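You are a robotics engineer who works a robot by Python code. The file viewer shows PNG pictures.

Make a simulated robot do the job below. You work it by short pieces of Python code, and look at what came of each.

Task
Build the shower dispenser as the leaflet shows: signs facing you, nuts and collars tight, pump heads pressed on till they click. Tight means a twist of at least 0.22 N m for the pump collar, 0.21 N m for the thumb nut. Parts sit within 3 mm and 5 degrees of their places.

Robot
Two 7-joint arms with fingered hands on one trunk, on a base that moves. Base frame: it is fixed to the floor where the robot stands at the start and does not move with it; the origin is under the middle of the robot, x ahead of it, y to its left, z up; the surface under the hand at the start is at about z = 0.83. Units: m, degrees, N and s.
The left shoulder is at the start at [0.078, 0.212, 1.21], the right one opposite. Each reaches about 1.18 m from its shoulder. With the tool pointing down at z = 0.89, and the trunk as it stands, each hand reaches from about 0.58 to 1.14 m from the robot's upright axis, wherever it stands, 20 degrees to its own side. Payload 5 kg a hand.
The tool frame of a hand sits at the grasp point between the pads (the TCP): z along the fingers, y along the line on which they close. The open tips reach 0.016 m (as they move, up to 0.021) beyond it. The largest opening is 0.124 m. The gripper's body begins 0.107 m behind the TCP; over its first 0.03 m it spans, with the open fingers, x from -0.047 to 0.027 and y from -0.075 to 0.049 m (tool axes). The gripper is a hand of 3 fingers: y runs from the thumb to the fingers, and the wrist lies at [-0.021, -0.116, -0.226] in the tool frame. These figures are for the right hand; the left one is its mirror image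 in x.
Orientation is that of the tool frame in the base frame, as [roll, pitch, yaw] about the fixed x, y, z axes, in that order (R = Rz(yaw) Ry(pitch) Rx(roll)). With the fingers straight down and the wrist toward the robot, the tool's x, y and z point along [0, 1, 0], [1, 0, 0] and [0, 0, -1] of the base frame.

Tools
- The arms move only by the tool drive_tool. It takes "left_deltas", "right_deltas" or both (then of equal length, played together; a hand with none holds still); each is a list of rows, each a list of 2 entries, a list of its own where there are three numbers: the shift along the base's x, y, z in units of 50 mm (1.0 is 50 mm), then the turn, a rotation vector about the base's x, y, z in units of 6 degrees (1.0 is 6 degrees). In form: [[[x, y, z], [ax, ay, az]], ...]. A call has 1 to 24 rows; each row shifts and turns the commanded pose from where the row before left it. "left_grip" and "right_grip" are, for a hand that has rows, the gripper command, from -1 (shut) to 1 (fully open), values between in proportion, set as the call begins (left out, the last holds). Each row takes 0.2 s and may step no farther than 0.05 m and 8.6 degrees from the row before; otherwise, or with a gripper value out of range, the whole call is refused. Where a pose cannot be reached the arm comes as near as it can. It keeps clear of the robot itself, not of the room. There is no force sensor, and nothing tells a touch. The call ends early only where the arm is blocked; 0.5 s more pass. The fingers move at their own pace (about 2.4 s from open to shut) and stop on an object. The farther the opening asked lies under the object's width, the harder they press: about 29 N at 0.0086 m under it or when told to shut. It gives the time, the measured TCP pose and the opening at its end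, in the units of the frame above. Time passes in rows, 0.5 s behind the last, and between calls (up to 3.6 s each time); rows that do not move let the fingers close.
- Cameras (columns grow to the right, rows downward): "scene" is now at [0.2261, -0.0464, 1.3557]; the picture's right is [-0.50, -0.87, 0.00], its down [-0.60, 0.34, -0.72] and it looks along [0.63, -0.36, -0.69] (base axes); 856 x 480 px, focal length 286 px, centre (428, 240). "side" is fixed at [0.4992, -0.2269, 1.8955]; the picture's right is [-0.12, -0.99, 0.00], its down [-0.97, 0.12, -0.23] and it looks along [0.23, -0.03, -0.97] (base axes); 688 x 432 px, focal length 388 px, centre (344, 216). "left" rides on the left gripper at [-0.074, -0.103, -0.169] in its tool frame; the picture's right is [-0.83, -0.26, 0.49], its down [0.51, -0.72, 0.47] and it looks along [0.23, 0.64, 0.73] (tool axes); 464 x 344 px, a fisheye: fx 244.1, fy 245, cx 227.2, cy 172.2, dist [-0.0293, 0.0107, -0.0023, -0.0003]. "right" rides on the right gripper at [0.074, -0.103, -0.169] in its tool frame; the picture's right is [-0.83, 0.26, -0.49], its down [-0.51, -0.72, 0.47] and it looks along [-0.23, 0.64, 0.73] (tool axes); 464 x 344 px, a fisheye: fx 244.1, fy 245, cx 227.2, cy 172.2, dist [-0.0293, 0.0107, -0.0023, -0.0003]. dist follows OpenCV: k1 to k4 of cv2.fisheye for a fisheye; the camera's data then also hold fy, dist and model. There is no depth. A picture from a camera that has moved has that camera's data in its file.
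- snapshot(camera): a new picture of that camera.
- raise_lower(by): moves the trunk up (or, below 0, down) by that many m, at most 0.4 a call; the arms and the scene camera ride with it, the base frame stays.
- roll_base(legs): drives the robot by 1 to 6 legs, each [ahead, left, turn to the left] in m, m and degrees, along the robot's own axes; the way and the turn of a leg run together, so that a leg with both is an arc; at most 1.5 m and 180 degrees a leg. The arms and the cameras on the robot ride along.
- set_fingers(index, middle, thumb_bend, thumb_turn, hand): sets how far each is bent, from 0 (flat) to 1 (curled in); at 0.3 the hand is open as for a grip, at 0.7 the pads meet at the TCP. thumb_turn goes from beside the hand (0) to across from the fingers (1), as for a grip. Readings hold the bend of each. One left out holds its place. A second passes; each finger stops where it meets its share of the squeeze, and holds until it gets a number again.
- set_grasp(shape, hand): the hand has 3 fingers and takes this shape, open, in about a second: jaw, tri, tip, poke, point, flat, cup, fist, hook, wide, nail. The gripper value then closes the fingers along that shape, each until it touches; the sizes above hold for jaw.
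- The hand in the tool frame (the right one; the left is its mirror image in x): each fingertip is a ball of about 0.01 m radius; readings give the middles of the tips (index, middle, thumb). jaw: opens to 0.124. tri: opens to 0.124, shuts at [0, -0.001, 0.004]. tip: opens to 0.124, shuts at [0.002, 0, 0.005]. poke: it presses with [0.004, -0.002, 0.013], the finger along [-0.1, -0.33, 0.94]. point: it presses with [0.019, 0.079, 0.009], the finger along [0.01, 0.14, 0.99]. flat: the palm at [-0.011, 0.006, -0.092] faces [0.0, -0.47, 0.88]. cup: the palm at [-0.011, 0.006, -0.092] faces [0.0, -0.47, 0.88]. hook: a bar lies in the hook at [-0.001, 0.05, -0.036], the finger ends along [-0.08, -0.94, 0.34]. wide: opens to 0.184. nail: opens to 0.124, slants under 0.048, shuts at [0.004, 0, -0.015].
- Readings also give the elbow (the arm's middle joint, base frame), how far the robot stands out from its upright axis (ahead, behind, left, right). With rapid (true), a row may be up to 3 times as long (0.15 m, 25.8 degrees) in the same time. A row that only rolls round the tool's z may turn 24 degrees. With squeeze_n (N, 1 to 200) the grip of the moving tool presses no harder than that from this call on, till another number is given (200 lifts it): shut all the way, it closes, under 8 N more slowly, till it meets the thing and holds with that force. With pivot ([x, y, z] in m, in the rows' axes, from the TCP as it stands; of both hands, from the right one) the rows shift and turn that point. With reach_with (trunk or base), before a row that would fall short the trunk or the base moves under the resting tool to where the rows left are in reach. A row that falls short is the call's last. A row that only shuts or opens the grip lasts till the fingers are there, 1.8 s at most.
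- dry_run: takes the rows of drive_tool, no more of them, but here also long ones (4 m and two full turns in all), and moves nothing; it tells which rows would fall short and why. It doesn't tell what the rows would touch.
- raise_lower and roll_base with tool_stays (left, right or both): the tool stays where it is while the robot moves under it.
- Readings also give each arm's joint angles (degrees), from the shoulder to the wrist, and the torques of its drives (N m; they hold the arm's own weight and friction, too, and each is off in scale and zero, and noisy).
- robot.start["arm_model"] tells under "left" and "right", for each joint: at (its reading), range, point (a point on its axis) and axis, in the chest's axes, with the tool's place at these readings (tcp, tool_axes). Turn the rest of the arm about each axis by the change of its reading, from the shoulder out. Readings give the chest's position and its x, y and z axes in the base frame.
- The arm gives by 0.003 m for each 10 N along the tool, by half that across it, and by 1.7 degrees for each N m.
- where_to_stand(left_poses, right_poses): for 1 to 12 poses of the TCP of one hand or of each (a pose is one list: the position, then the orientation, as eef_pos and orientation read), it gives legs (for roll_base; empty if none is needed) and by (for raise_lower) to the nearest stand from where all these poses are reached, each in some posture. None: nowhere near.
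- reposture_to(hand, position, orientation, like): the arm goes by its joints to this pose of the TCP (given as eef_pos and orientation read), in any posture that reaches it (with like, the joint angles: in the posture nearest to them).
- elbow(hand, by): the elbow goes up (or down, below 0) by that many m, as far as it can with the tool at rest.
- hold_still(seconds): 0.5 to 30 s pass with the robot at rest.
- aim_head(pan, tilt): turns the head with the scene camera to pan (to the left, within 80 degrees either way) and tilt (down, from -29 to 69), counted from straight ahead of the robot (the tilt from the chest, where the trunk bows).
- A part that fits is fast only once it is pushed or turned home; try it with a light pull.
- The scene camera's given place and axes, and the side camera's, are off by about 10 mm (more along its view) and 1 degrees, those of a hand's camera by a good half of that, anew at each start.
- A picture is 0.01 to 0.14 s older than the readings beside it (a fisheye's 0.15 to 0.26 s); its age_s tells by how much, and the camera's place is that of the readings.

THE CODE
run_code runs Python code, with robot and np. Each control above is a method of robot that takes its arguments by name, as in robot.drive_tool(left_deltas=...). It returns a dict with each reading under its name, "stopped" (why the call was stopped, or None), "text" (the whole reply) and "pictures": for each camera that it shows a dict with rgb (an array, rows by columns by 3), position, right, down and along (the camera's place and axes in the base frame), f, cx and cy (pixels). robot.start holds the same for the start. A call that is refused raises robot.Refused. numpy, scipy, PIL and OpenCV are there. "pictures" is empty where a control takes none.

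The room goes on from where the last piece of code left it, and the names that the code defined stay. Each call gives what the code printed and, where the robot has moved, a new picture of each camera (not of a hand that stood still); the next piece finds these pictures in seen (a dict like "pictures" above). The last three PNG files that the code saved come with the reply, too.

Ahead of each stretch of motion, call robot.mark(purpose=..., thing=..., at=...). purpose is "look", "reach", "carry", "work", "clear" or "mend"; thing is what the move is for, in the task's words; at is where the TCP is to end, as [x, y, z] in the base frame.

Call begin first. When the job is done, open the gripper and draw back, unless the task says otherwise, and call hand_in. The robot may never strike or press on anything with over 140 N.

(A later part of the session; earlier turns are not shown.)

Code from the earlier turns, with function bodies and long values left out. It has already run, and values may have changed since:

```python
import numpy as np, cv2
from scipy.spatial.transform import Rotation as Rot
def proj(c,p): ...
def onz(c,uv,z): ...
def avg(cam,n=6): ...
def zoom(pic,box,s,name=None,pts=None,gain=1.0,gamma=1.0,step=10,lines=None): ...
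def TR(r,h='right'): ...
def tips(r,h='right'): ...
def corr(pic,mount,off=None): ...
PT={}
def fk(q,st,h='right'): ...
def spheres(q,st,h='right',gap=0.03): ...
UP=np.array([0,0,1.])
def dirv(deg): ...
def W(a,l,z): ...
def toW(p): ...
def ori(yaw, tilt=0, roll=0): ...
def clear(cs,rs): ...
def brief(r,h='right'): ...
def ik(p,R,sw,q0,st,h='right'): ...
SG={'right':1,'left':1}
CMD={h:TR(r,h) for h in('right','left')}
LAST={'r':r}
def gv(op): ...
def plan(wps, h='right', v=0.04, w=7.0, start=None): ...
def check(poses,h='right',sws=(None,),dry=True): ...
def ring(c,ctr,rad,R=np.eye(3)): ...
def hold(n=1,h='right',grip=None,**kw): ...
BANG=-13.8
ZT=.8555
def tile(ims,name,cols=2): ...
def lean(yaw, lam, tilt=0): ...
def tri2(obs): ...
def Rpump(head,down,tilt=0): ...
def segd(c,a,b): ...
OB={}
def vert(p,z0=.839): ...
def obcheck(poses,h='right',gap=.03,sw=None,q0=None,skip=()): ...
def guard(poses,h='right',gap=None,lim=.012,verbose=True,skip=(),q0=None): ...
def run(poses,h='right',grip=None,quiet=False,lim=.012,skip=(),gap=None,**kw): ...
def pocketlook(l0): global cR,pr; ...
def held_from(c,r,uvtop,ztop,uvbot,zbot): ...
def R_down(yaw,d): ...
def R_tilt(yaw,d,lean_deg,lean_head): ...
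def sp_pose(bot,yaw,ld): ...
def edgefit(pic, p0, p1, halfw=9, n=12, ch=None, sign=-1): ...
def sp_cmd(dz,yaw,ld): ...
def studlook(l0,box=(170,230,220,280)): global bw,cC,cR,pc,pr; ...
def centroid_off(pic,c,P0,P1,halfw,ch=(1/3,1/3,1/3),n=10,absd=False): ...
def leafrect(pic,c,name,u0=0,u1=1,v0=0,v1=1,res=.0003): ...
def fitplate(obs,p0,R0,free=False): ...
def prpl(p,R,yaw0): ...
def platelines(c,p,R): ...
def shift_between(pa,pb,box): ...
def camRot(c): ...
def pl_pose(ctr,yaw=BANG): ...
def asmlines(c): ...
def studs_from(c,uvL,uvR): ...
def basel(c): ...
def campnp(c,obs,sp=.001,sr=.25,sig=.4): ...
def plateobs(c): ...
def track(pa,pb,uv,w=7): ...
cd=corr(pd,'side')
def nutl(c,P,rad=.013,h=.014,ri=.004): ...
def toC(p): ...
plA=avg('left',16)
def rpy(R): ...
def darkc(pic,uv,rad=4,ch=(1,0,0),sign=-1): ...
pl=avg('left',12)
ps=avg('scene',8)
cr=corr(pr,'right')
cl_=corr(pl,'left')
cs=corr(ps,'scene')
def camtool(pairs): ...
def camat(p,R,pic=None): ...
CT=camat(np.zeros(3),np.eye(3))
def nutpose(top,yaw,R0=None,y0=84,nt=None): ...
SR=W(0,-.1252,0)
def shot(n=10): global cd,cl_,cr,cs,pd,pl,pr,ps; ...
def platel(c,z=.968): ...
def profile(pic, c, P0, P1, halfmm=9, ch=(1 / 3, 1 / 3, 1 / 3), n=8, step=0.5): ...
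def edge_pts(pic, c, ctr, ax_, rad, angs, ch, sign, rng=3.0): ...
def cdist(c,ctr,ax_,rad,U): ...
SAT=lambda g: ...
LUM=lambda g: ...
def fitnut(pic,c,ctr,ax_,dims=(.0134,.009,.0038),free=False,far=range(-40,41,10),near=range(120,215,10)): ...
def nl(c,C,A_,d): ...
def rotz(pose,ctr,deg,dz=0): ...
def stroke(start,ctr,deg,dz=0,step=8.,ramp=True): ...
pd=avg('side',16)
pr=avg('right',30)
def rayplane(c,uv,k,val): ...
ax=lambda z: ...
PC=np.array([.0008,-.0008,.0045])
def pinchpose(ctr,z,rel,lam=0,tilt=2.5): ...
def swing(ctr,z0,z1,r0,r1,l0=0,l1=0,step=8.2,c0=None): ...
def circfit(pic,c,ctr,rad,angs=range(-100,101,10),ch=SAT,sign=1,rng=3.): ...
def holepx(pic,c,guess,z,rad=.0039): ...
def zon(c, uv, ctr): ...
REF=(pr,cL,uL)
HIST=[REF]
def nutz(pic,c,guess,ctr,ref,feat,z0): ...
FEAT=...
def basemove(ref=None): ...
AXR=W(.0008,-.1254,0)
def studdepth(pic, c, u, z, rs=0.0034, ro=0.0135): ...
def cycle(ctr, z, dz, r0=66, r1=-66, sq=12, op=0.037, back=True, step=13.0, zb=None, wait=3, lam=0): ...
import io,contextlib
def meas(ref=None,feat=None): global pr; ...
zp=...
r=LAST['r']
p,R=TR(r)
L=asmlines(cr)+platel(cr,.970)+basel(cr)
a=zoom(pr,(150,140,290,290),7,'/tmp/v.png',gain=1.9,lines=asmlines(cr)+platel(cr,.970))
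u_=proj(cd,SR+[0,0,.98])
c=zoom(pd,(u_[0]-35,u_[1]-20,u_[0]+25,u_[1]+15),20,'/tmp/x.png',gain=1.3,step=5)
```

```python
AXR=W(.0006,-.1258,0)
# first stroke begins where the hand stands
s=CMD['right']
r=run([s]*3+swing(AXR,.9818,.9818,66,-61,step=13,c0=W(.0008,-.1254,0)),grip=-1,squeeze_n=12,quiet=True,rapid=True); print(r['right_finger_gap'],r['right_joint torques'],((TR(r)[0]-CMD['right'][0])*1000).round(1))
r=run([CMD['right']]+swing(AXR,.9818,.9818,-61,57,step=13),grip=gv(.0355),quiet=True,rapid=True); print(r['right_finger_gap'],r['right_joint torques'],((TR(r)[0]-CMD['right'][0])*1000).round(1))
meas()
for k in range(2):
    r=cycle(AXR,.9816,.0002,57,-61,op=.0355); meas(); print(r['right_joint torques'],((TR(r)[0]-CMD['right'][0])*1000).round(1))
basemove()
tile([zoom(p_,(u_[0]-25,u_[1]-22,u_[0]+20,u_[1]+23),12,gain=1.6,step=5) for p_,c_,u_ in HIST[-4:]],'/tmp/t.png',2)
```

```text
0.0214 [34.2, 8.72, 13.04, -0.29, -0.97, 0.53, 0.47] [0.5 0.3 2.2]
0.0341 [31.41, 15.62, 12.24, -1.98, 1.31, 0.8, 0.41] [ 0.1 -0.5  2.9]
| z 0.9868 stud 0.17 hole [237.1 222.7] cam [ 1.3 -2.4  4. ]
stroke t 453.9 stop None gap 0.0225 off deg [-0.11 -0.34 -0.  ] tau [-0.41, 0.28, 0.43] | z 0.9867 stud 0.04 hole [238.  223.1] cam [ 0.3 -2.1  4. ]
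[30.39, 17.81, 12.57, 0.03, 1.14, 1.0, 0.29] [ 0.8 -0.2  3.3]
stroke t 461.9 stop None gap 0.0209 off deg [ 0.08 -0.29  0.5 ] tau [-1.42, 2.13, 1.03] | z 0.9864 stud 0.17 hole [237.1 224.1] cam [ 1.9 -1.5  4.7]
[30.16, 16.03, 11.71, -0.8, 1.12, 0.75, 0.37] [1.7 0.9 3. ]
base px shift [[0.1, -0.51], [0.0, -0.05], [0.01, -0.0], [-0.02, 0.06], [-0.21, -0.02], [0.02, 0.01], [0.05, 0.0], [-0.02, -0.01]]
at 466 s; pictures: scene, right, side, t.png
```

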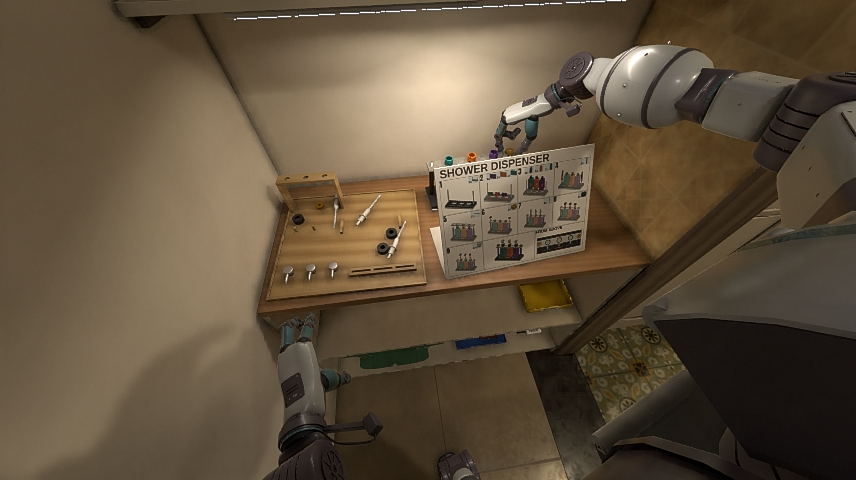

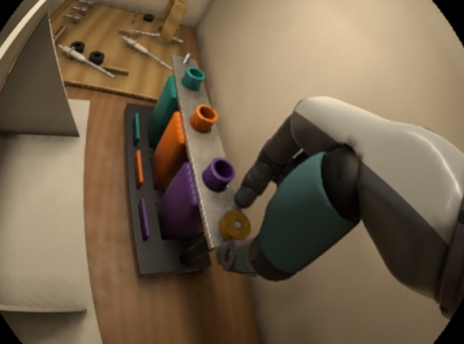

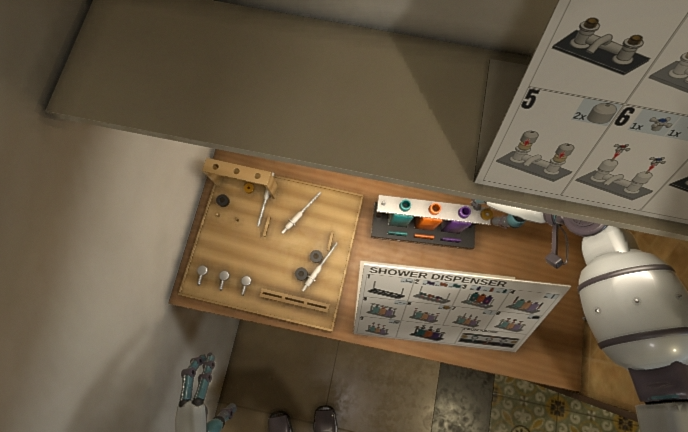

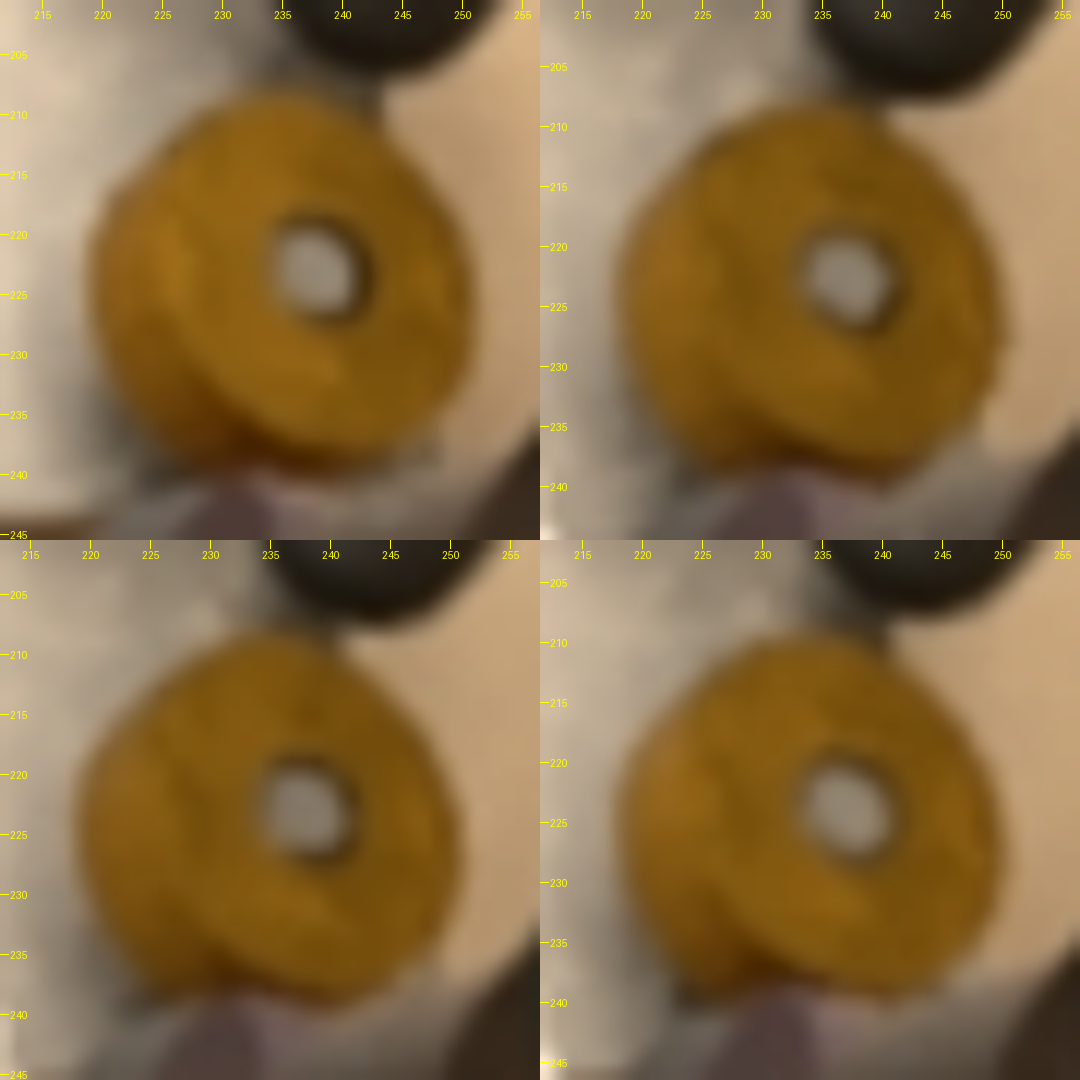

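```python
def wrench(ra,rb):
    q=np.array(ra['right_joint angles'],float); p,R,P,A=fk(q,ra); J=np.r_[np.cross(A,p-P).T,A.T]*SG['right']
    dt=np.array(ra['right_joint torques'])-np.array(rb['right_joint torques']); sg=np.array([1.5,1.5,1,1,.15,.15,.08])
    M=np.r_[J.T/sg[:,None],np.diag([.05,.05,.05,1/.08,1/.08,.2])]; x=np.linalg.lstsq(M,np.r_[dt/sg,np.zeros(6)],rcond=None)[0]
    sd=np.sqrt(np.diag(np.linalg.inv(M.T@M))); print('dtau',dt.round(2),'F',x[:3].round(1),'Mz %.2f +- %.2f'%(x[5],sd[5]))
def spring(pa,pb,c,feat):
    ob=[]
    for uv,z in feat:
        u2,sc=track(pa,pb,uv,8)
        if sc>.9: ob.append((onz(c,uv,z),u2))
    return campnp(c,ob,sp=.01,sr=2,sig=.15)
zp=.9838
s=pinchpose(AXR,zp,57)
r=run([s,s],quiet=True)
r0_=hold(1,grip=-1,squeeze_n=16,quiet=True); print(r0_['right_finger_gap'],r0_['right_joint torques'])
ra=run(swing(AXR,zp,zp,57,7,step=6)); pa=avg('right',10); print(ra['right_joint torques'],ra['right_fingertips'])
rb=hold(1,grip=gv(.0355)); pb=avg('right',10); wrench(ra,rb)
c=camat(*CMD['right'])
feat=[(proj(c,P_),P_[2]) for P_ in (W(-.0015,-.072,.99),W(-.0015,0,.99),W(-.0015,.072,.99),W(-.05,-.097,.865),W(-.05,-.047,.865),W(-.05,.025,.865),W(-.05,.047,.865),W(-.05,.097,.865),W(-.061,-.139,ZT),W(-.061,.139,ZT),W(0,.125,.98))]
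feat=[(tuple(u),z) for u,z in feat if 12<u[0]<450 and 12<u[1]<330]
spring(pa,pb,c,feat)
basemove()
tile([zoom(pa,(195,185,265,265),10,gain=1.8),zoom(pb,(195,185,265,265),10,gain=1.8)],'/tmp/t.png')
```

```text
0.0245 [31.37, 15.53, 13.32, 0.08, 1.39, 1.09, 0.33]
guard n 10 q [87, 77, -96, 90, 66, -37, 33] err 0.0 {}
stopped: None | t 470.3 | pos [0.6922, -0.6074, 0.9943] [176.9, 0.3, 83.3] gap 0.0229 bend [0.65, 1.0, 0.63, 1.0]
  q [87.0, 77.9, -95.0, 90.2, 66.1, -37.0, 32.2] elbow [0.1443, -0.6735, 1.3382] chest [-0.0093, -0.0007, 1.3756] pitch 8.8
  clear {'leaf': 0.064, 'back': 0.058, 'right': 0.069} sw 101
  off cmd mm [ 0.4 -2.7  6. ] deg [-0.37 -0.56  0.1 ]
[24.53, 2.93, 11.55, 3.3, 1.03, 1.54, 0.83] [[0.0021, 0.0183, 0.0035], [-0.0115, -0.0016, -0.0713], [-0.0029, -0.0204, 0.0033]]
stopped: None | t 471.8 | pos [0.6909, -0.6046, 0.9911] [177.5, -0.1, 83.4] gap 0.0361 bend [0.57, 0.95, 0.58, 1.0]
  q [86.9, 77.6, -95.0, 90.1, 66.6, -37.3, 32.1] elbow [0.1471, -0.6688, 1.3416] chest [-0.0088, 0.0001, 1.3746] pitch 8.9
  clear {'leaf': 0.062, 'back': 0.058, 'right': 0.069} sw 101
  off cmd mm [-0.9  0.1  2.8] deg [ 0.1  -0.01  0.2 ]
dtau [-2.28 -7.62 -1.51  4.54  0.96  0.15  0.53] F [ 1.8  6.  -5.1] Mz -0.41 +- 0.12
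pnp [ 1.3  2.4 -3.3] [ 0.26  0.56 -0.17] res [ 0.2 -0.1 -0.   0.1 -0.1 -0.   0.2  0.  -0.7 -0.4  0.3  0.4  0.1  0.1  0.1  0.1 -0.2  0.1  0.  -0.2]
base px shift [[0.12, -0.58], [0.0, -0.08], [0.01, -0.02], [0.02, -0.01], [-0.13, -0.0], [0.11, 0.01], [-0.05, 0.0], [0.05, -0.08]]
at 472 s; pictures: scene, right, side, t.png
```

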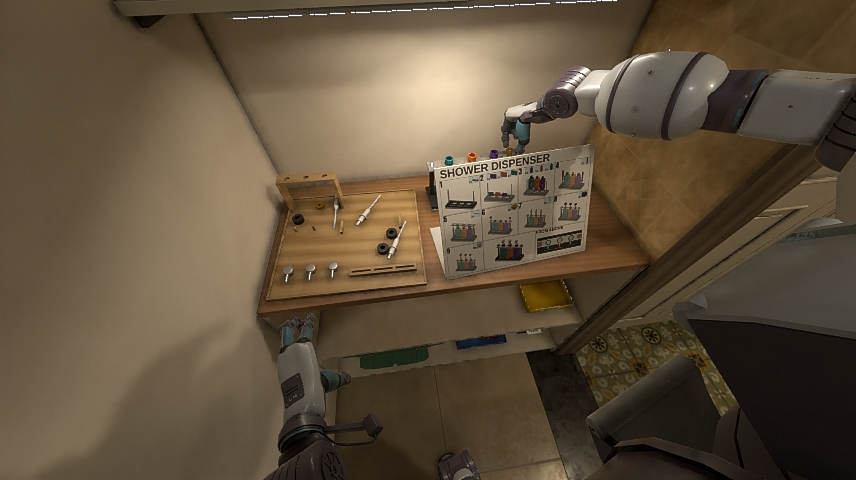

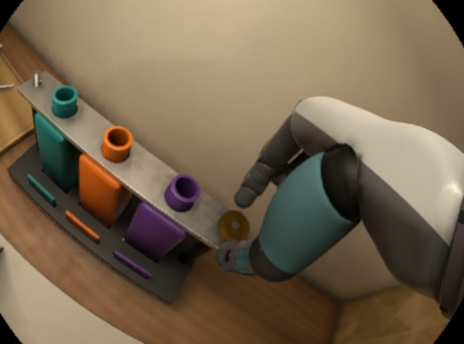

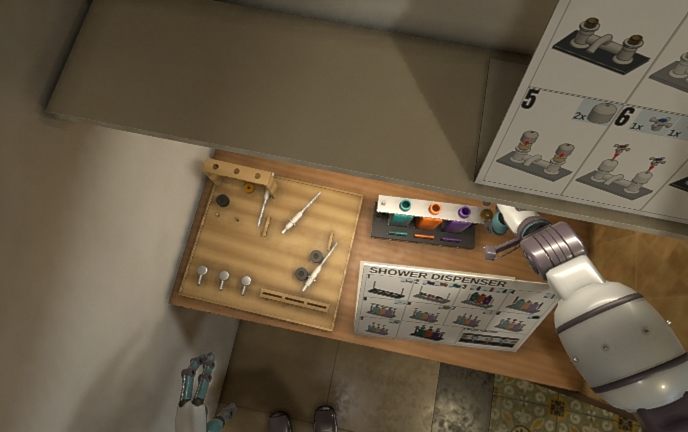

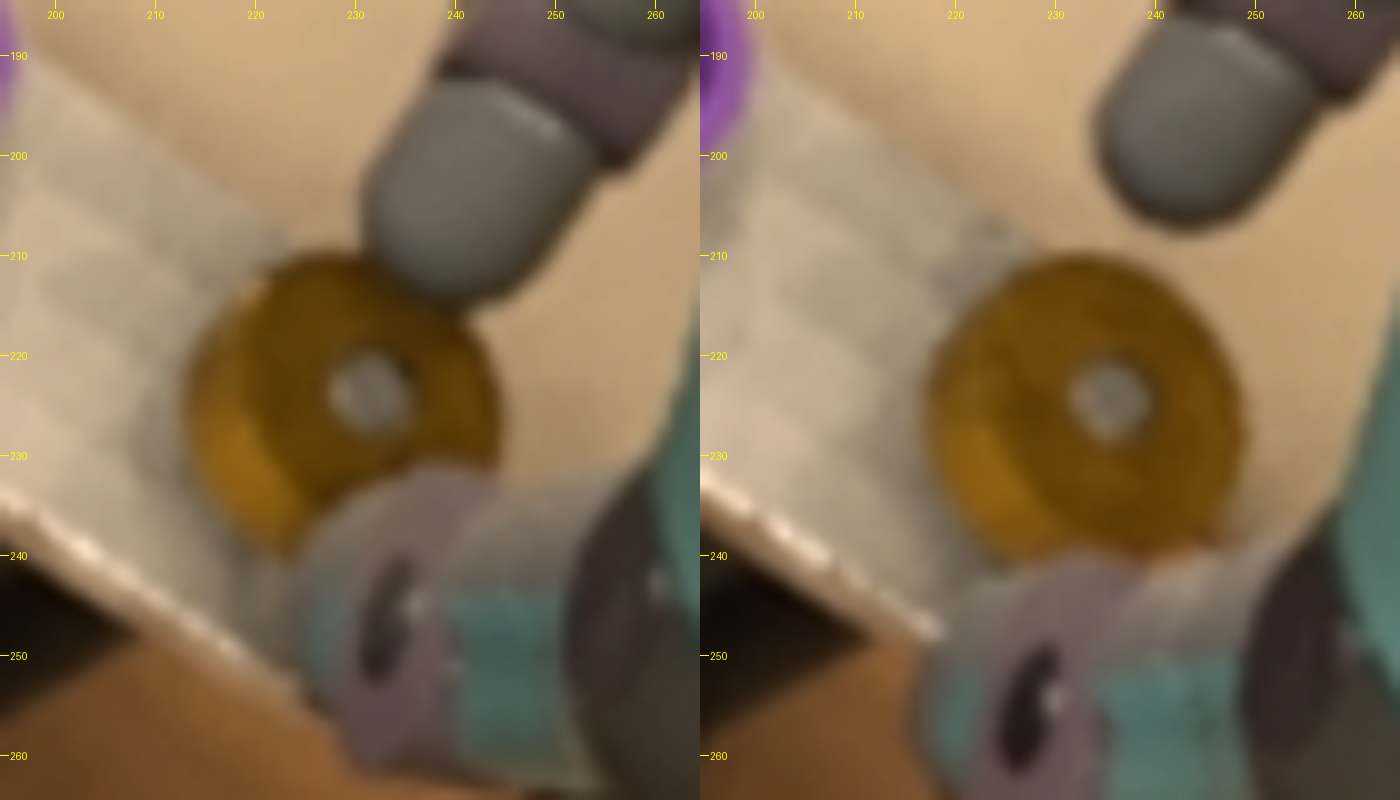

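```python
c=camat(*CMD['right']);u=holepx(pb,c,(235.3,224.5),.9864);print(u,zon(c,u,AXR),(rayplane(CT,u,1,-.001)*1000).round(1))
cr=camat(*TR(rb));print(zon(cr,u,W(.0008,-.1252,0)))
zoom(pb,(20,60,260,320),6,'/tmp/v.png',gain=1.6,lines=asmlines(cr)+platel(cr,.971)+basel(cr),step=20);
```

```text
[235.8153 224.4659] (np.float64(0.9818418593096774), np.float64(1.2165703625896789)) [ 2.4 -1.   5.2]
(np.float64(0.9837882261004565), np.float64(0.12765520330798583))
at 472 s; pictures: v.png
```

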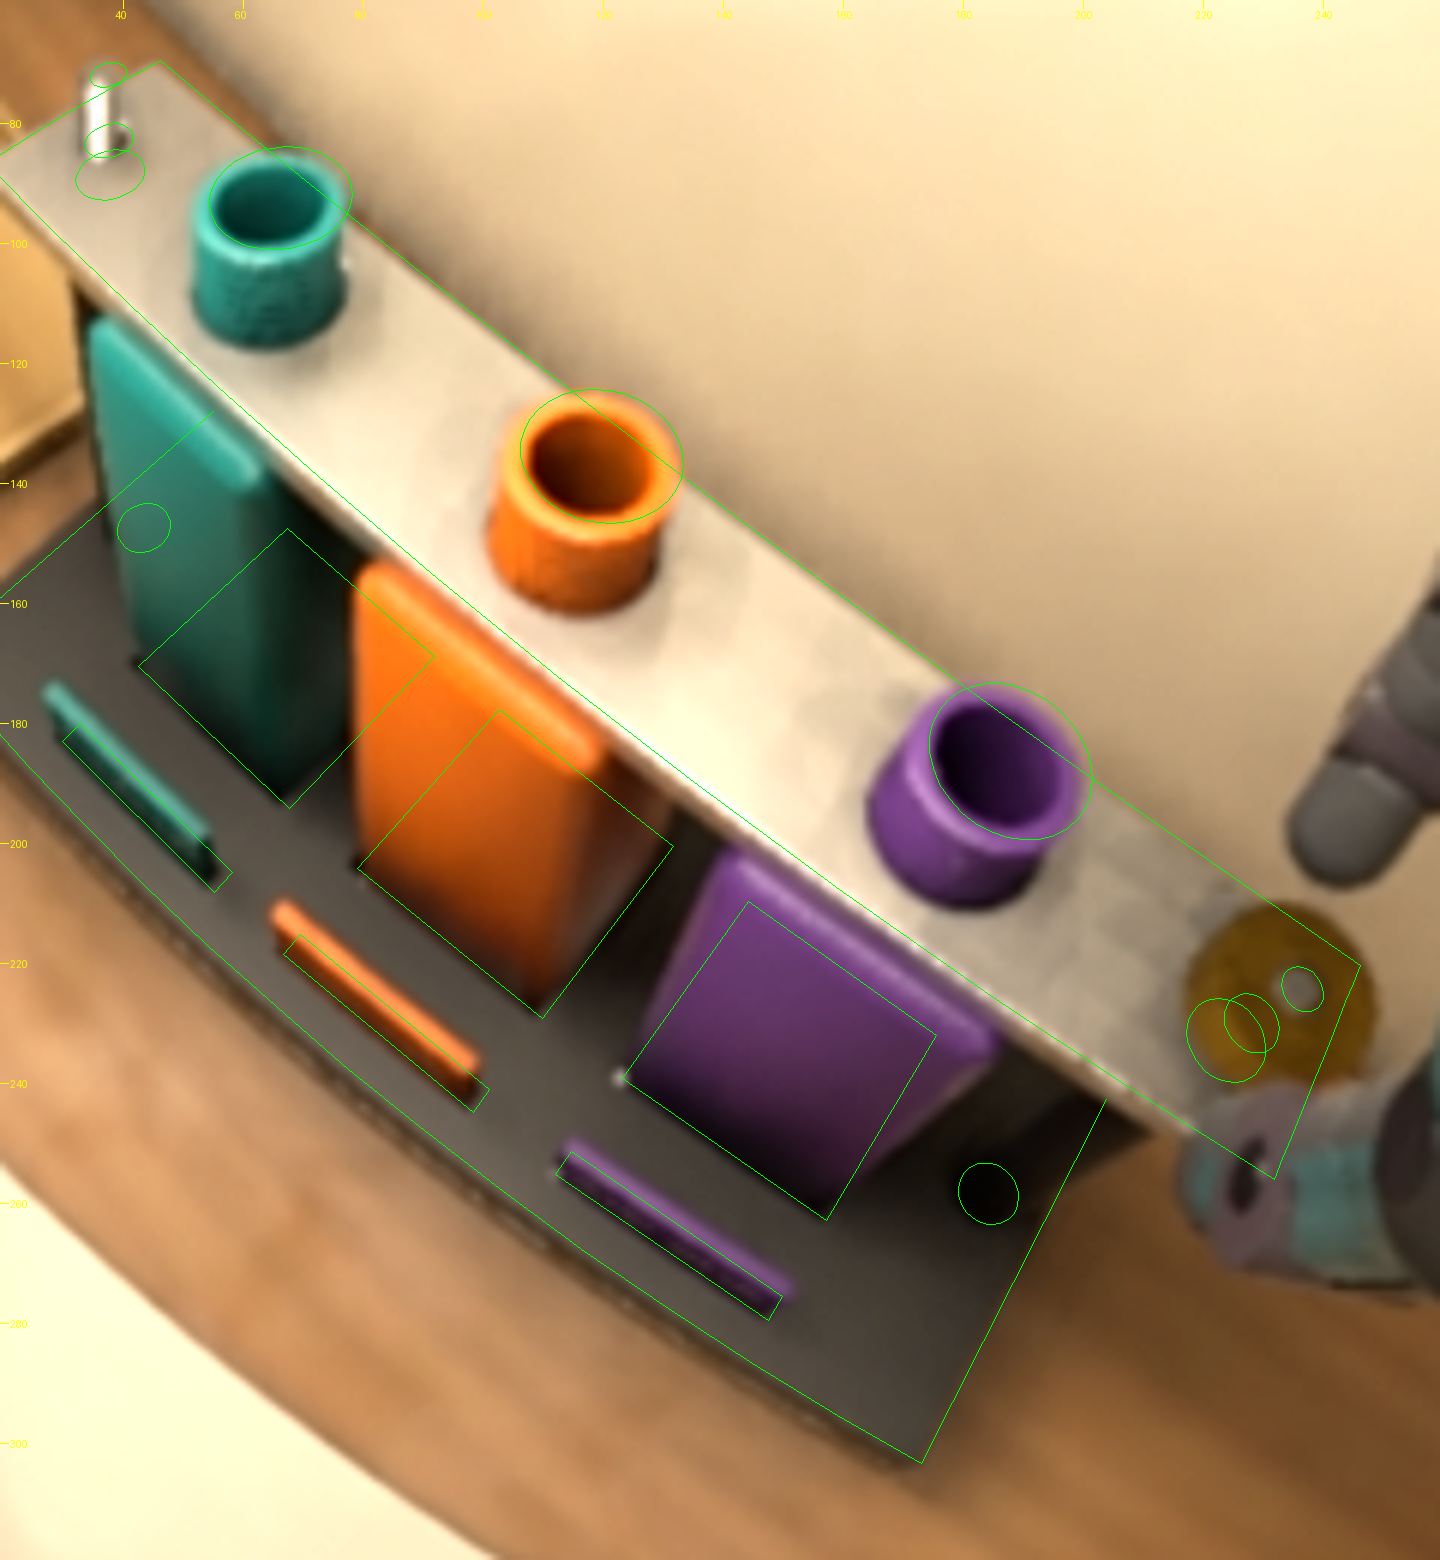

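```python
p,R=CMD['right'];CMD['right']=(p+np.array([0,-.0006,.003]),R)   # re-base on where the hand really is
AXR=W(.0008,-.1253,0);zp=.9822
s=pinchpose(AXR,zp,7)
r=run([((CMD['right'][0]+s[0])/2,s[1]),s],quiet=True);p0_=avg('right',10);print(((TR(r)[0]-s[0])*1000).round(1),holepx(p0_,camat(*s),(238,223),.985))
r0_=hold(1,grip=-1,squeeze_n=20,quiet=True); print(r0_['right_finger_gap'],r0_['right_joint torques']);p1_=avg('right',10)
ra=run(swing(AXR,zp,zp,7,-15,step=4)); pa=avg('right',10); print(ra['right_joint torques'],ra['right_fingertips'])
tile([zoom(q_,(195,185,265,265),9,gain=1.8) for q_ in (p0_,p1_,pa)],'/tmp/t.png',3)
rb=hold(1,grip=gv(.037)); pb=avg('right',10); wrench(ra,rb)
c=camat(*CMD['right'])
def asmfeat(c):
    feat=[(proj(c,P_),P_[2]) for P_ in (W(-.0015,-.072,.99),W(-.0015,0,.99),W(-.0015,.072,.99),W(-.05,-.097,.865),W(-.05,-.047,.865),W(-.05,.025,.865),W(-.05,.047,.865),W(-.05,.097,.865),W(-.061,-.139,ZT),W(-.061,.139,ZT),W(0,.125,.98))]
    return [(tuple(u),z) for u,z in feat if 22<u[0]<440 and 22<u[1]<322]
spring(pa,pb,c,asmfeat(c))
basemove()
```

```text
[ 1.   0.9 -0.5] [238.5368 223.4841]
0.0236 [27.94, 9.45, 14.44, 1.21, 0.32, 1.65, 0.4]
guard n 7 q [86, 76, -94, 94, 48, -51, 66] err 0.0 {}
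stopped: None | t 476.4 | pos [0.6921, -0.6036, 0.9871] [177.6, -0.4, 61.9] gap 0.0224 bend [0.64, 1.0, 0.62, 1.0]
  q [84.6, 75.7, -92.6, 93.8, 48.7, -50.8, 65.0] elbow [0.1591, -0.6679, 1.3351] chest [-0.009, 0.0007, 1.375] pitch 8.9
  clear {'leaf': 0.062, 'back': 0.061, 'right': 0.068} sw 99
  off cmd mm [0.4 0.8 0.4] deg [ 0.4 -0.1  0.7]
[29.29, 15.0, 14.58, -2.19, -1.04, 0.51, 0.46] [[0.0039, 0.0177, 0.0058], [-0.0118, -0.0029, -0.0709], [-0.0038, -0.0217, 0.0032]]
stopped: None | t 477.9 | pos [0.6917, -0.6024, 0.9876] [177.6, -0.2, 61.3] gap 0.0399 bend [0.57, 0.94, 0.57, 1.0]
  q [84.6, 75.7, -92.5, 93.9, 48.3, -51.3, 65.7] elbow [0.1591, -0.6679, 1.3351] chest [-0.0095, 0.0006, 1.375] pitch 8.9
  clear {'leaf': 0.063, 'back': 0.061, 'right': 0.068} sw 99
  off cmd mm [-0.   2.   0.9] deg [ 0.22 -0.01  0.1 ]
dtau [ 1.19  3.03  0.74 -1.93 -0.66 -0.38  0.16] F [ 1.  -3.2  1.3] Mz -0.26 +- 0.11
pnp [-0.5 -0.7  0.4] [-0.05  0.01 -0.59] res [-0.  -0.   0.   0.1 -0.2 -0.   0.   0.  -0.1 -0.   0.  -0.   0.2 -0. ]
base px shift [[0.14, -0.68], [0.0, -0.09], [0.02, -0.03], [0.12, -0.06], [-0.17, -0.01], [-0.12, 0.0], [0.18, 0.0], [-0.0, -0.09]]
at 478 s; pictures: scene, right, side, t.png
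```

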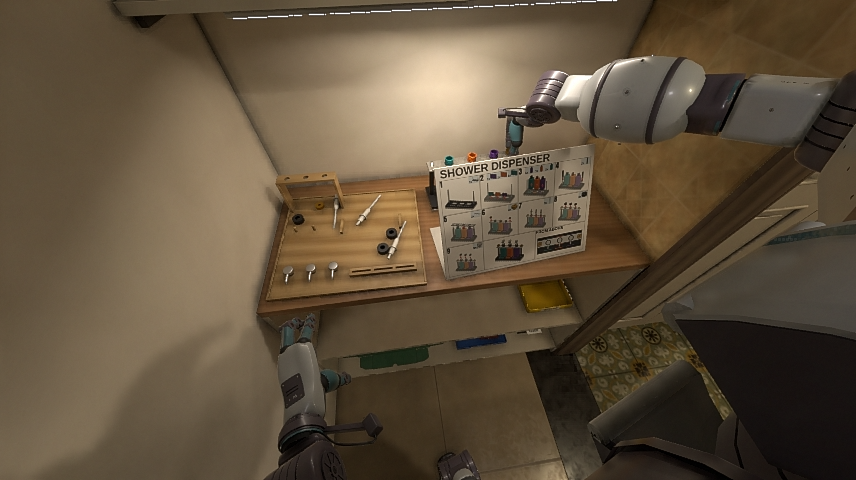

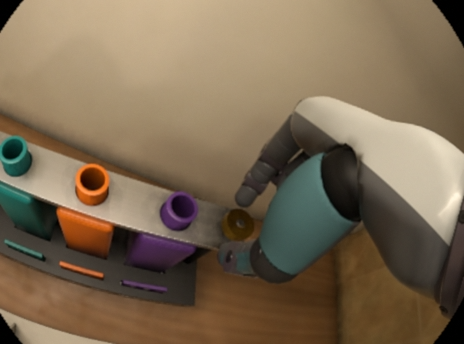

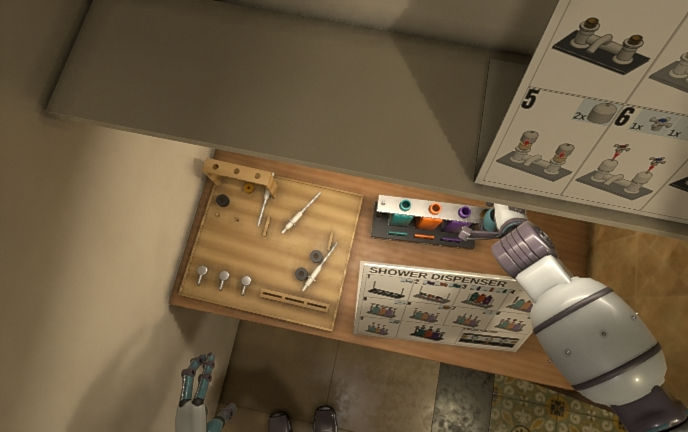

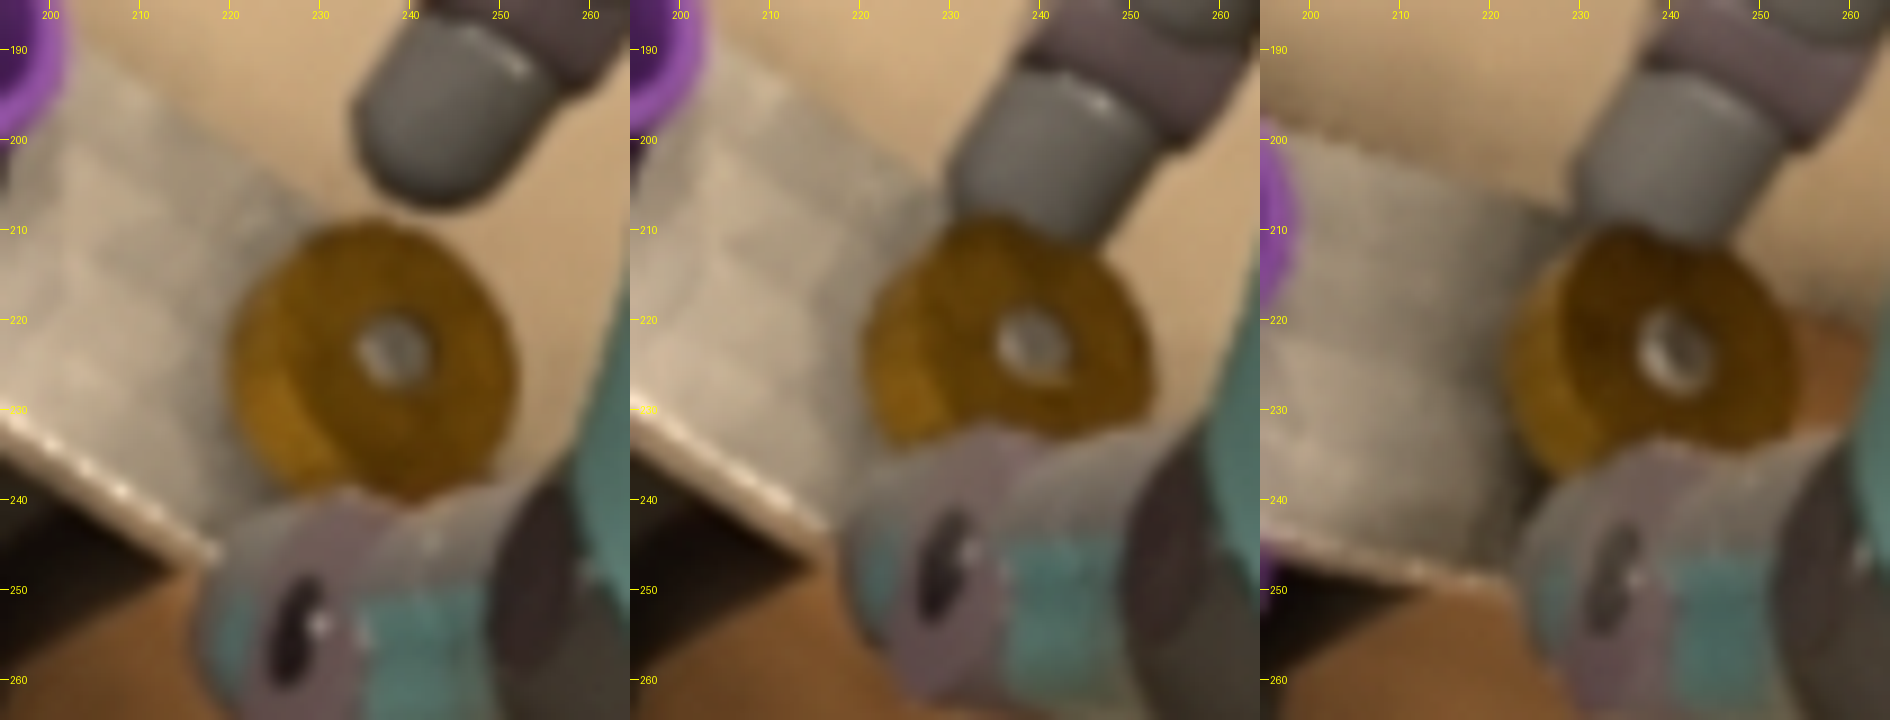

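```python
N1=PT['nut1'].copy()
RN1=lean(71,29,2.5); pN1=np.array([N1[0],N1[1],.8505])-RN1@PC
st=LAST['r']
for sw in (85,95,105):
    q,e,_=ik(pN1,RN1,sw,[90,40,-100,70,120,-40,-80],st); cs_,rs_=spheres(q,st); d=clear(cs_,rs_)
    for k,(a_,b_,r_) in OB.items(): d[k]=(segd(cs_,a_,b_)-rs_-r_).min()
    print(sw,q.round(0),round(e,1),{k:round(float(v),3) for k,v in d.items() if v<.06})
p0,R0=CMD['right']; back=-dirv(-19.7)
pre=pN1+back*.04+UP*.035
wps=[(p0+[0,0,.045],R0,.02),(W(0,.05,1.035),ori(BANG+5,2.5),.045),(W(-.01,.24,1.03),lean(30,8,2.5),.045),(pN1+back*.10+UP*.10-.03*dirv(71),lean(62,24,2.5),.045),(pre,RN1,.03)]
poses=plan(wps);guard(poses);check(poses,sws=(None,90,105),dry=False)
print(np.array([p for p,R in poses]).round(3))
```

```text
85 [ 75.  24. -88.  67.  63. -27. -29.] 0.0 {'leaf': -0.01, 'top': 0.054, 'rackF': 0.005, 'rackB': 0.034, 'rackR': 0.012, 'rackL': 0.047}
95 [ 81.  24. -99.  67.  66. -22. -23.] 0.0 {'leaf': 0.001, 'top': 0.054, 'rackF': 0.005, 'rackB': 0.034, 'rackR': 0.012, 'rackL': 0.047}
105 [  86.   22. -110.   67.   68.  -16.  -16.] 0.0 {'leaf': 0.018, 'top': 0.054, 'rackF': 0.005, 'rackB': 0.034, 'rackR': 0.012, 'rackL': 0.047}
guard n 22 q [87, 26, -106, 78, 54, -23, -4] err 0.0 {'leaf': (0.023, 21), 'rackF': (0.043, 21), 'rackR': (0.044, 21)}
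check sw None n 22 end q [  87.   26. -106.   78.   54.  -23.   -4.] sw 101 err 0.0 {'leaf': (0.026, 21), 'shelf': (0.061, 5), 'back': (0.06, 1), 'right': (0.067, 3)}
check sw 90 n 22 end q [ 80.  28. -94.  78.  54. -28. -13.] sw 90 err 0.0 {'leaf': (0.006, 21), 'shelf': (0.061, 5), 'back': (0.06, 1), 'right': (0.067, 2)}
check sw 105 n 22 end q [  89.   26. -111.   78.   53.  -21.    1.] sw 105 err 0.0 {'leaf': (0.035, 21), 'shelf': (0.056, 11), 'back': (0.06, 1), 'right': (0.067, 3)}
[[ 0.692 -0.604  0.994]
 [ 0.692 -0.604  1.012]
 [ 0.694 -0.595  1.028]
 [ 0.702 -0.561  1.033]
 [ 0.713 -0.517  1.033]
 [ 0.723 -0.473  1.034]
 [ 0.732 -0.432  1.035]
 [ 0.74  -0.397  1.034]
 [ 0.746 -0.363  1.033]
 [ 0.752 -0.33   1.032]
 [ 0.759 -0.297  1.031]
 [ 0.765 -0.263  1.03 ]
 [ 0.768 -0.225  1.023]
 [ 0.768 -0.182  1.01 ]
 [ 0.768 -0.139  0.997]
 [ 0.768 -0.096  0.984]
 [ 0.768 -0.054  0.97 ]
 [ 0.77  -0.016  0.956]
 [ 0.786 -0.002  0.937]
 [ 0.807  0.001  0.916]
 [ 0.826  0.003  0.897]
 [ 0.834  0.004  0.89 ]]
at 478 s; pictures: none, as the robot has not moved
```

```python
for yaw,lam in ((71,29),(62,30),(55,32),(48,34),(80,29),(88,30)):
    R_=lean(yaw,lam,2.5); p_=np.array([N1[0],N1[1],.8505])-R_@PC
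    # bar edges in the tool frame
    a_,b_,_=OB['rackF']; B=np.linspace(a_,b_,60); out=[]
    for dz in (0,-.009):
        T=((B+[0,0,dz])-p_)@R_; m=(T[:,1]>-.083)&(T[:,1]<.06); i=np.argmax(T[m,0]); out.append((T[m][i]*1000).round(0).tolist())
    s=''
    for sw in (95,105,115):
        q,e,_=ik(p_,R_,sw,[90,40,-100,70,70,-30,-20],st); cs_,rs_=spheres(q,st); d=clear(cs_,rs_); s+=' | sw%d %s leaf %.3f left %.3f ez %.3f'%(sw,q[4:].round(0),d['leaf'],d['left'],fk(q,st)[2][3][2])
    print(yaw,lam,out,s)
```

```text
71 29 [[-45.0, 58.0, -96.0], [-41.0, 58.0, -88.0]]  | sw95 [ 66. -22. -23.] leaf 0.001 left 0.085 ez 1.224 | sw105 [ 68. -16. -16.] leaf 0.018 left 0.085 ez 1.260 | sw115 [ 67. -11.  -6.] leaf 0.036 left 0.085 ez 1.293
62 30 [[-39.0, 59.0, -100.0], [-35.0, 59.0, -92.0]]  | sw95 [ 44. -26.   5.] leaf 0.012 left 0.078 ez 1.224 | sw105 [ 42. -22.  15.] leaf 0.027 left 0.078 ez 1.260 | sw115 [ 38. -18.  28.] leaf 0.045 left 0.079 ez 1.295
55 32 [[-37.0, 60.0, -102.0], [-32.0, 59.0, -95.0]]  | sw95 [ 31. -33.  20.] leaf 0.025 left 0.073 ez 1.222 | sw105 [ 31. -30.  30.] leaf 0.039 left 0.073 ez 1.259 | sw115 [ 29. -27.  41.] leaf 0.056 left 0.073 ez 1.295
48 34 [[-34.0, 59.0, -105.0], [-29.0, 58.0, -98.0]]  | sw95 [ 24. -40.  31.] leaf 0.037 left 0.067 ez 1.220 | sw105 [ 25. -37.  39.] leaf 0.055 left 0.067 ez 1.258 | sw115 [ 26. -35.  48.] leaf 0.071 left 0.067 ez 1.293
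80 29 [[-36.0, -71.0, -108.0], [-32.0, -71.0, -100.0]]  | sw95 [ 92. -21. -55.] leaf -0.004 left 0.092 ez 1.224 | sw105 [102. -16. -57.] leaf 0.013 left 0.092 ez 1.257 | sw115 [119. -11. -65.] leaf 0.031 left 0.092 ez 1.290
88 30 [[-29.0, -67.0, -112.0], [-25.0, -68.0, -104.0]]  | sw95 [111. -24. -79.] leaf -0.006 left 0.099 ez 1.222 | sw105 [126. -19. -86.] leaf 0.010 left 0.099 ez 1.254 | sw115 [146. -16. -99.] leaf 0.028 left 0.099 ez 1.285
at 478 s; pictures: none, as the robot has not moved
```

```python
RN1=lean(60,32,2.5); pN1=np.array([N1[0],N1[1],.8505])-RN1@PC
pre=pN1+back*.035+UP*.032
wps=[(p0+[0,0,.045],R0,.02),(W(0,.05,1.035),ori(BANG+5,2.5),.045),(W(-.01,.24,1.03),lean(25,10,2.5),.045),(pN1+back*.095+UP*.10-.02*dirv(71),lean(52,27,2.5),.045),(pre,RN1,.03)]
poses=plan(wps);check(poses,sws=(88,),dry=False)
robot.mark(purpose='reach',thing='thumb nut',at=pN1.round(3).tolist())
r=run(poses,grip=gv(.039))
shot(10);T=tips(r)
zoom(pr,(130,130,330,300),7,'/tmp/t.png',gain=1.7,lines=nutl(cr,N1,.0135,.01),pts=list(proj(cr,T[[0,2]])));
```

```text
check sw 88 n 22 end q [ 78.  26. -93.  80.  33. -36.  11.] sw 88 err 0.0 {'leaf': (0.017, 21), 'shelf': (0.061, 5), 'left': (0.076, 21), 'back': (0.06, 1), 'right': (0.067, 2)}
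guard n 22 q [84, 25, -103, 80, 33, -33, 20] err 0.0 {'leaf': (0.03, 21), 'rackF': (0.039, 21)}
stopped: None | t 482.8 | pos [0.8385, 0.003, 0.8879] [176.8, 31.7, 148.5] gap 0.0409 bend [0.57, 0.93, 0.56, 1.0]
  q [84.2, 25.1, -103.5, 79.6, 32.8, -33.0, 19.9] elbow [0.4422, -0.3844, 1.2512] chest [-0.0094, -0.0001, 1.3751] pitch 8.7
  clear {'leaf': 0.03, 'left': 0.076, 'top': 0.085} sw 97
  off cmd mm [0.2 0.5 1.1] deg [0.32 0.11 0.19]
at 483 s; pictures: scene, right, side, t.png
```

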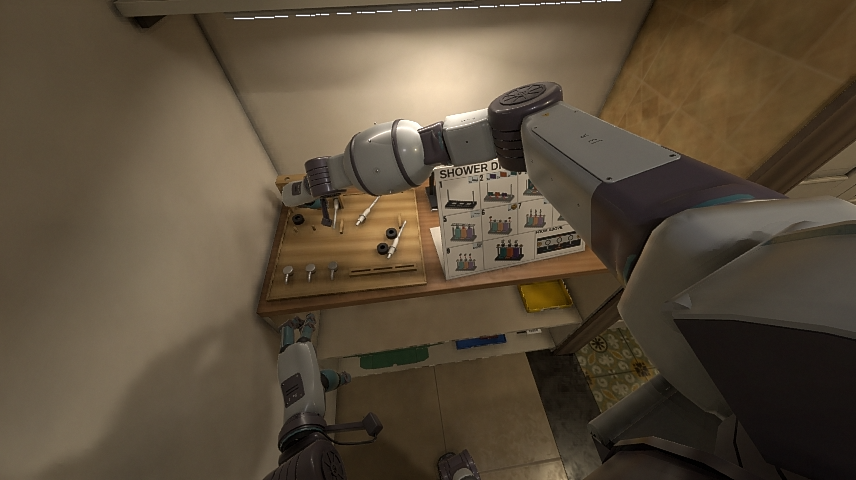

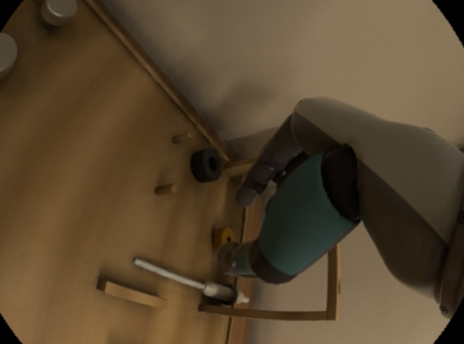

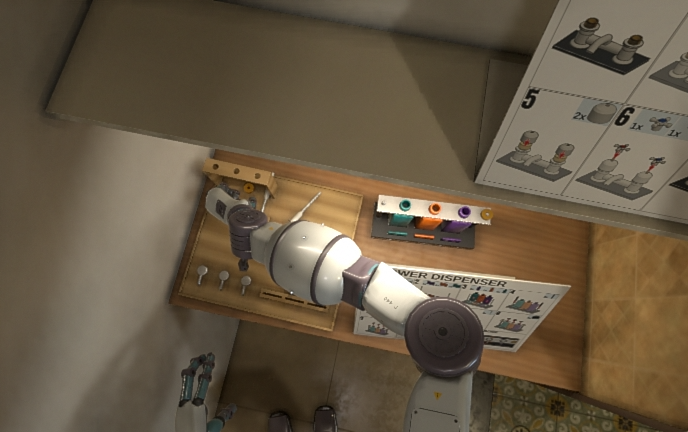

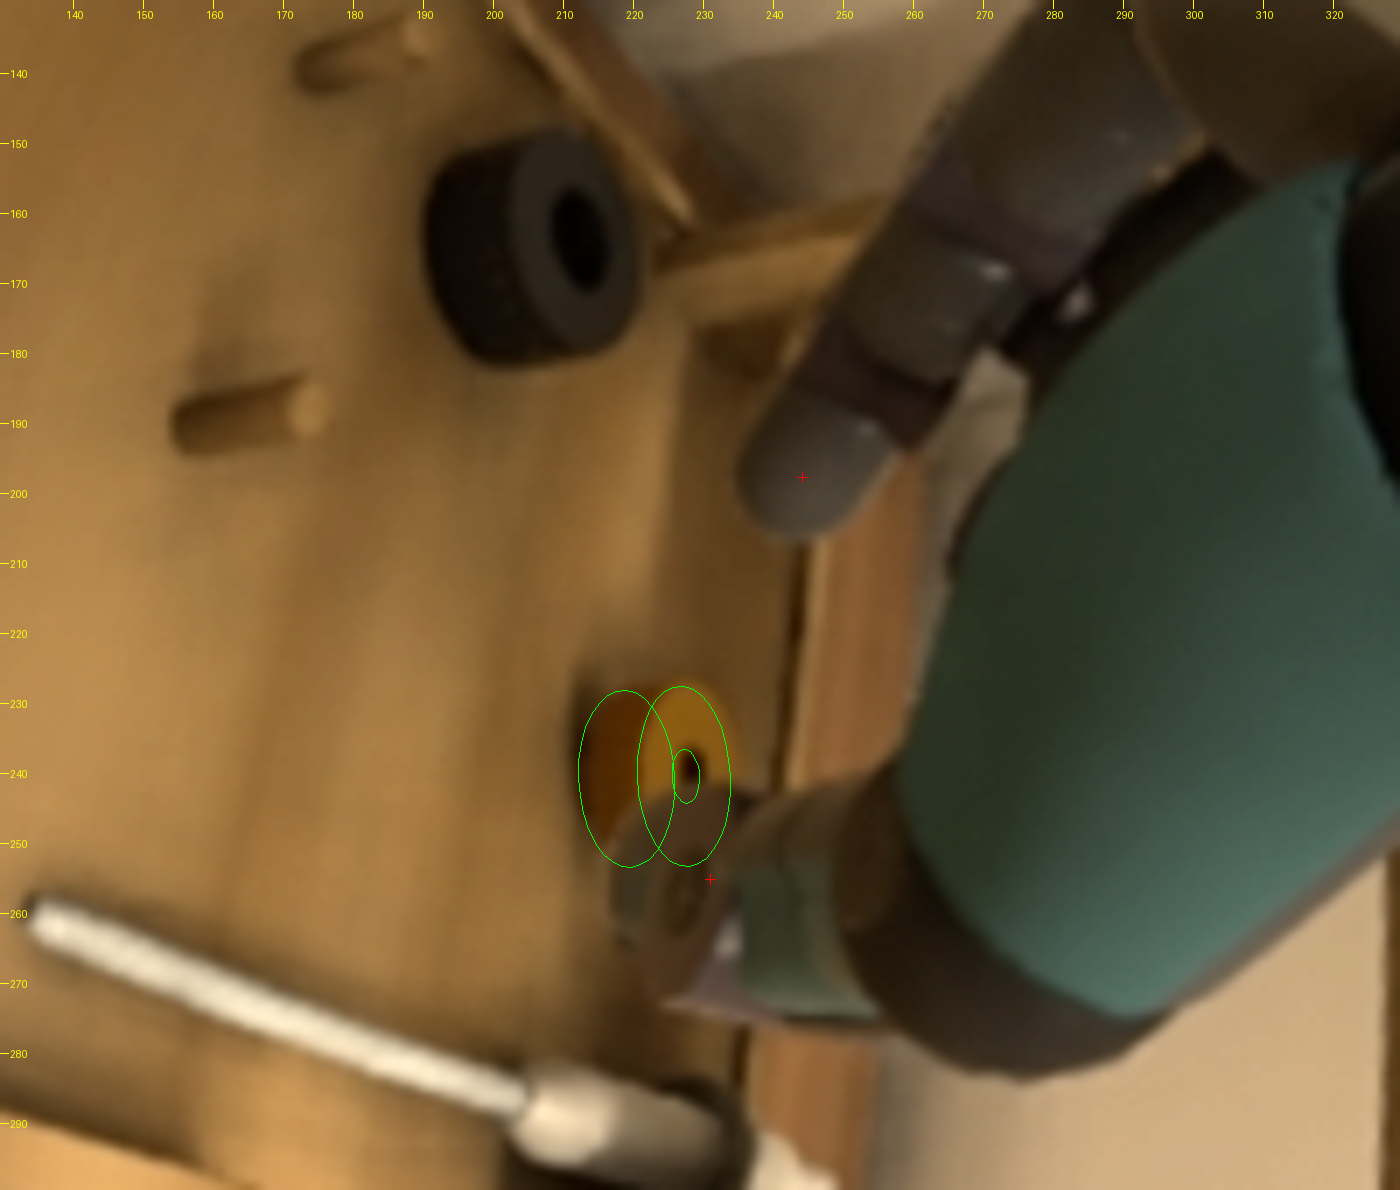

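```python
SAVE={'preN1':(pr,cr,LAST['r'])}
print(toW(tri2([(cr,(227.8,239.3)),(cd,(248.2,187.2))])[0])-toW(N1))
tgt=pN1+[0,0,-.0003]
poses=plan([(tgt+back*.006+UP*.010,RN1,.015),(tgt,RN1,.005)])
r=run(poses,skip=('rackF','rackR'))
shot(10);T=tips(r);print(T,r['right_joint torques'])
a=zoom(pr,(190,180,290,280),8,gain=2,lines=nutl(cr,N1,.0135,.01),pts=list(proj(cr,T[[0,2]]))+[proj(cr,T[[0,2]].mean(0)+[0,0,.0026])])
u=proj(cl_,N1);b=zoom(pl,(u[0]-30,u[1]-50,u[0]+30,u[1]+15),12,gain=1.9,lines=[ring(cl_,t,.01,camRot(cl_)) for t in T[[0,2]]])
tile([a,b],'/tmp/t.png')
```

```text
[-0.0005  0.0007  0.0005]
guard n 7 q [83, 22, -105, 71, 35, -27, 17] err 0.0 {'leaf': (0.018, 5), 'rackB': (0.04, 6), 'rackL': (0.039, 5)}
stopped: None | t 484.8 | pos [0.8721, -0.0077, 0.8558] [176.8, 31.7, 148.5] gap 0.0385 bend [0.57, 0.93, 0.58, 1.0]
  q [83.3, 22.0, -105.5, 70.6, 35.7, -26.8, 17.3] elbow [0.4502, -0.3579, 1.2412] chest [-0.0095, 0.0001, 1.3749] pitch 8.7
  clear {'leaf': 0.023, 'left': 0.074, 'top': 0.054} sw 100
  off cmd mm [0.8 1.6 1.3] deg [0.32 0.11 0.19]
[[ 0.8881  0.017   0.8516]
 [ 0.8527 -0.0032  0.9109]
 [ 0.8591 -0.0343  0.8513]] [46.03, 0.87, 10.78, -0.67, 0.02, 0.8, 0.37]
at 485 s; pictures: scene, right, side, t.png
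```

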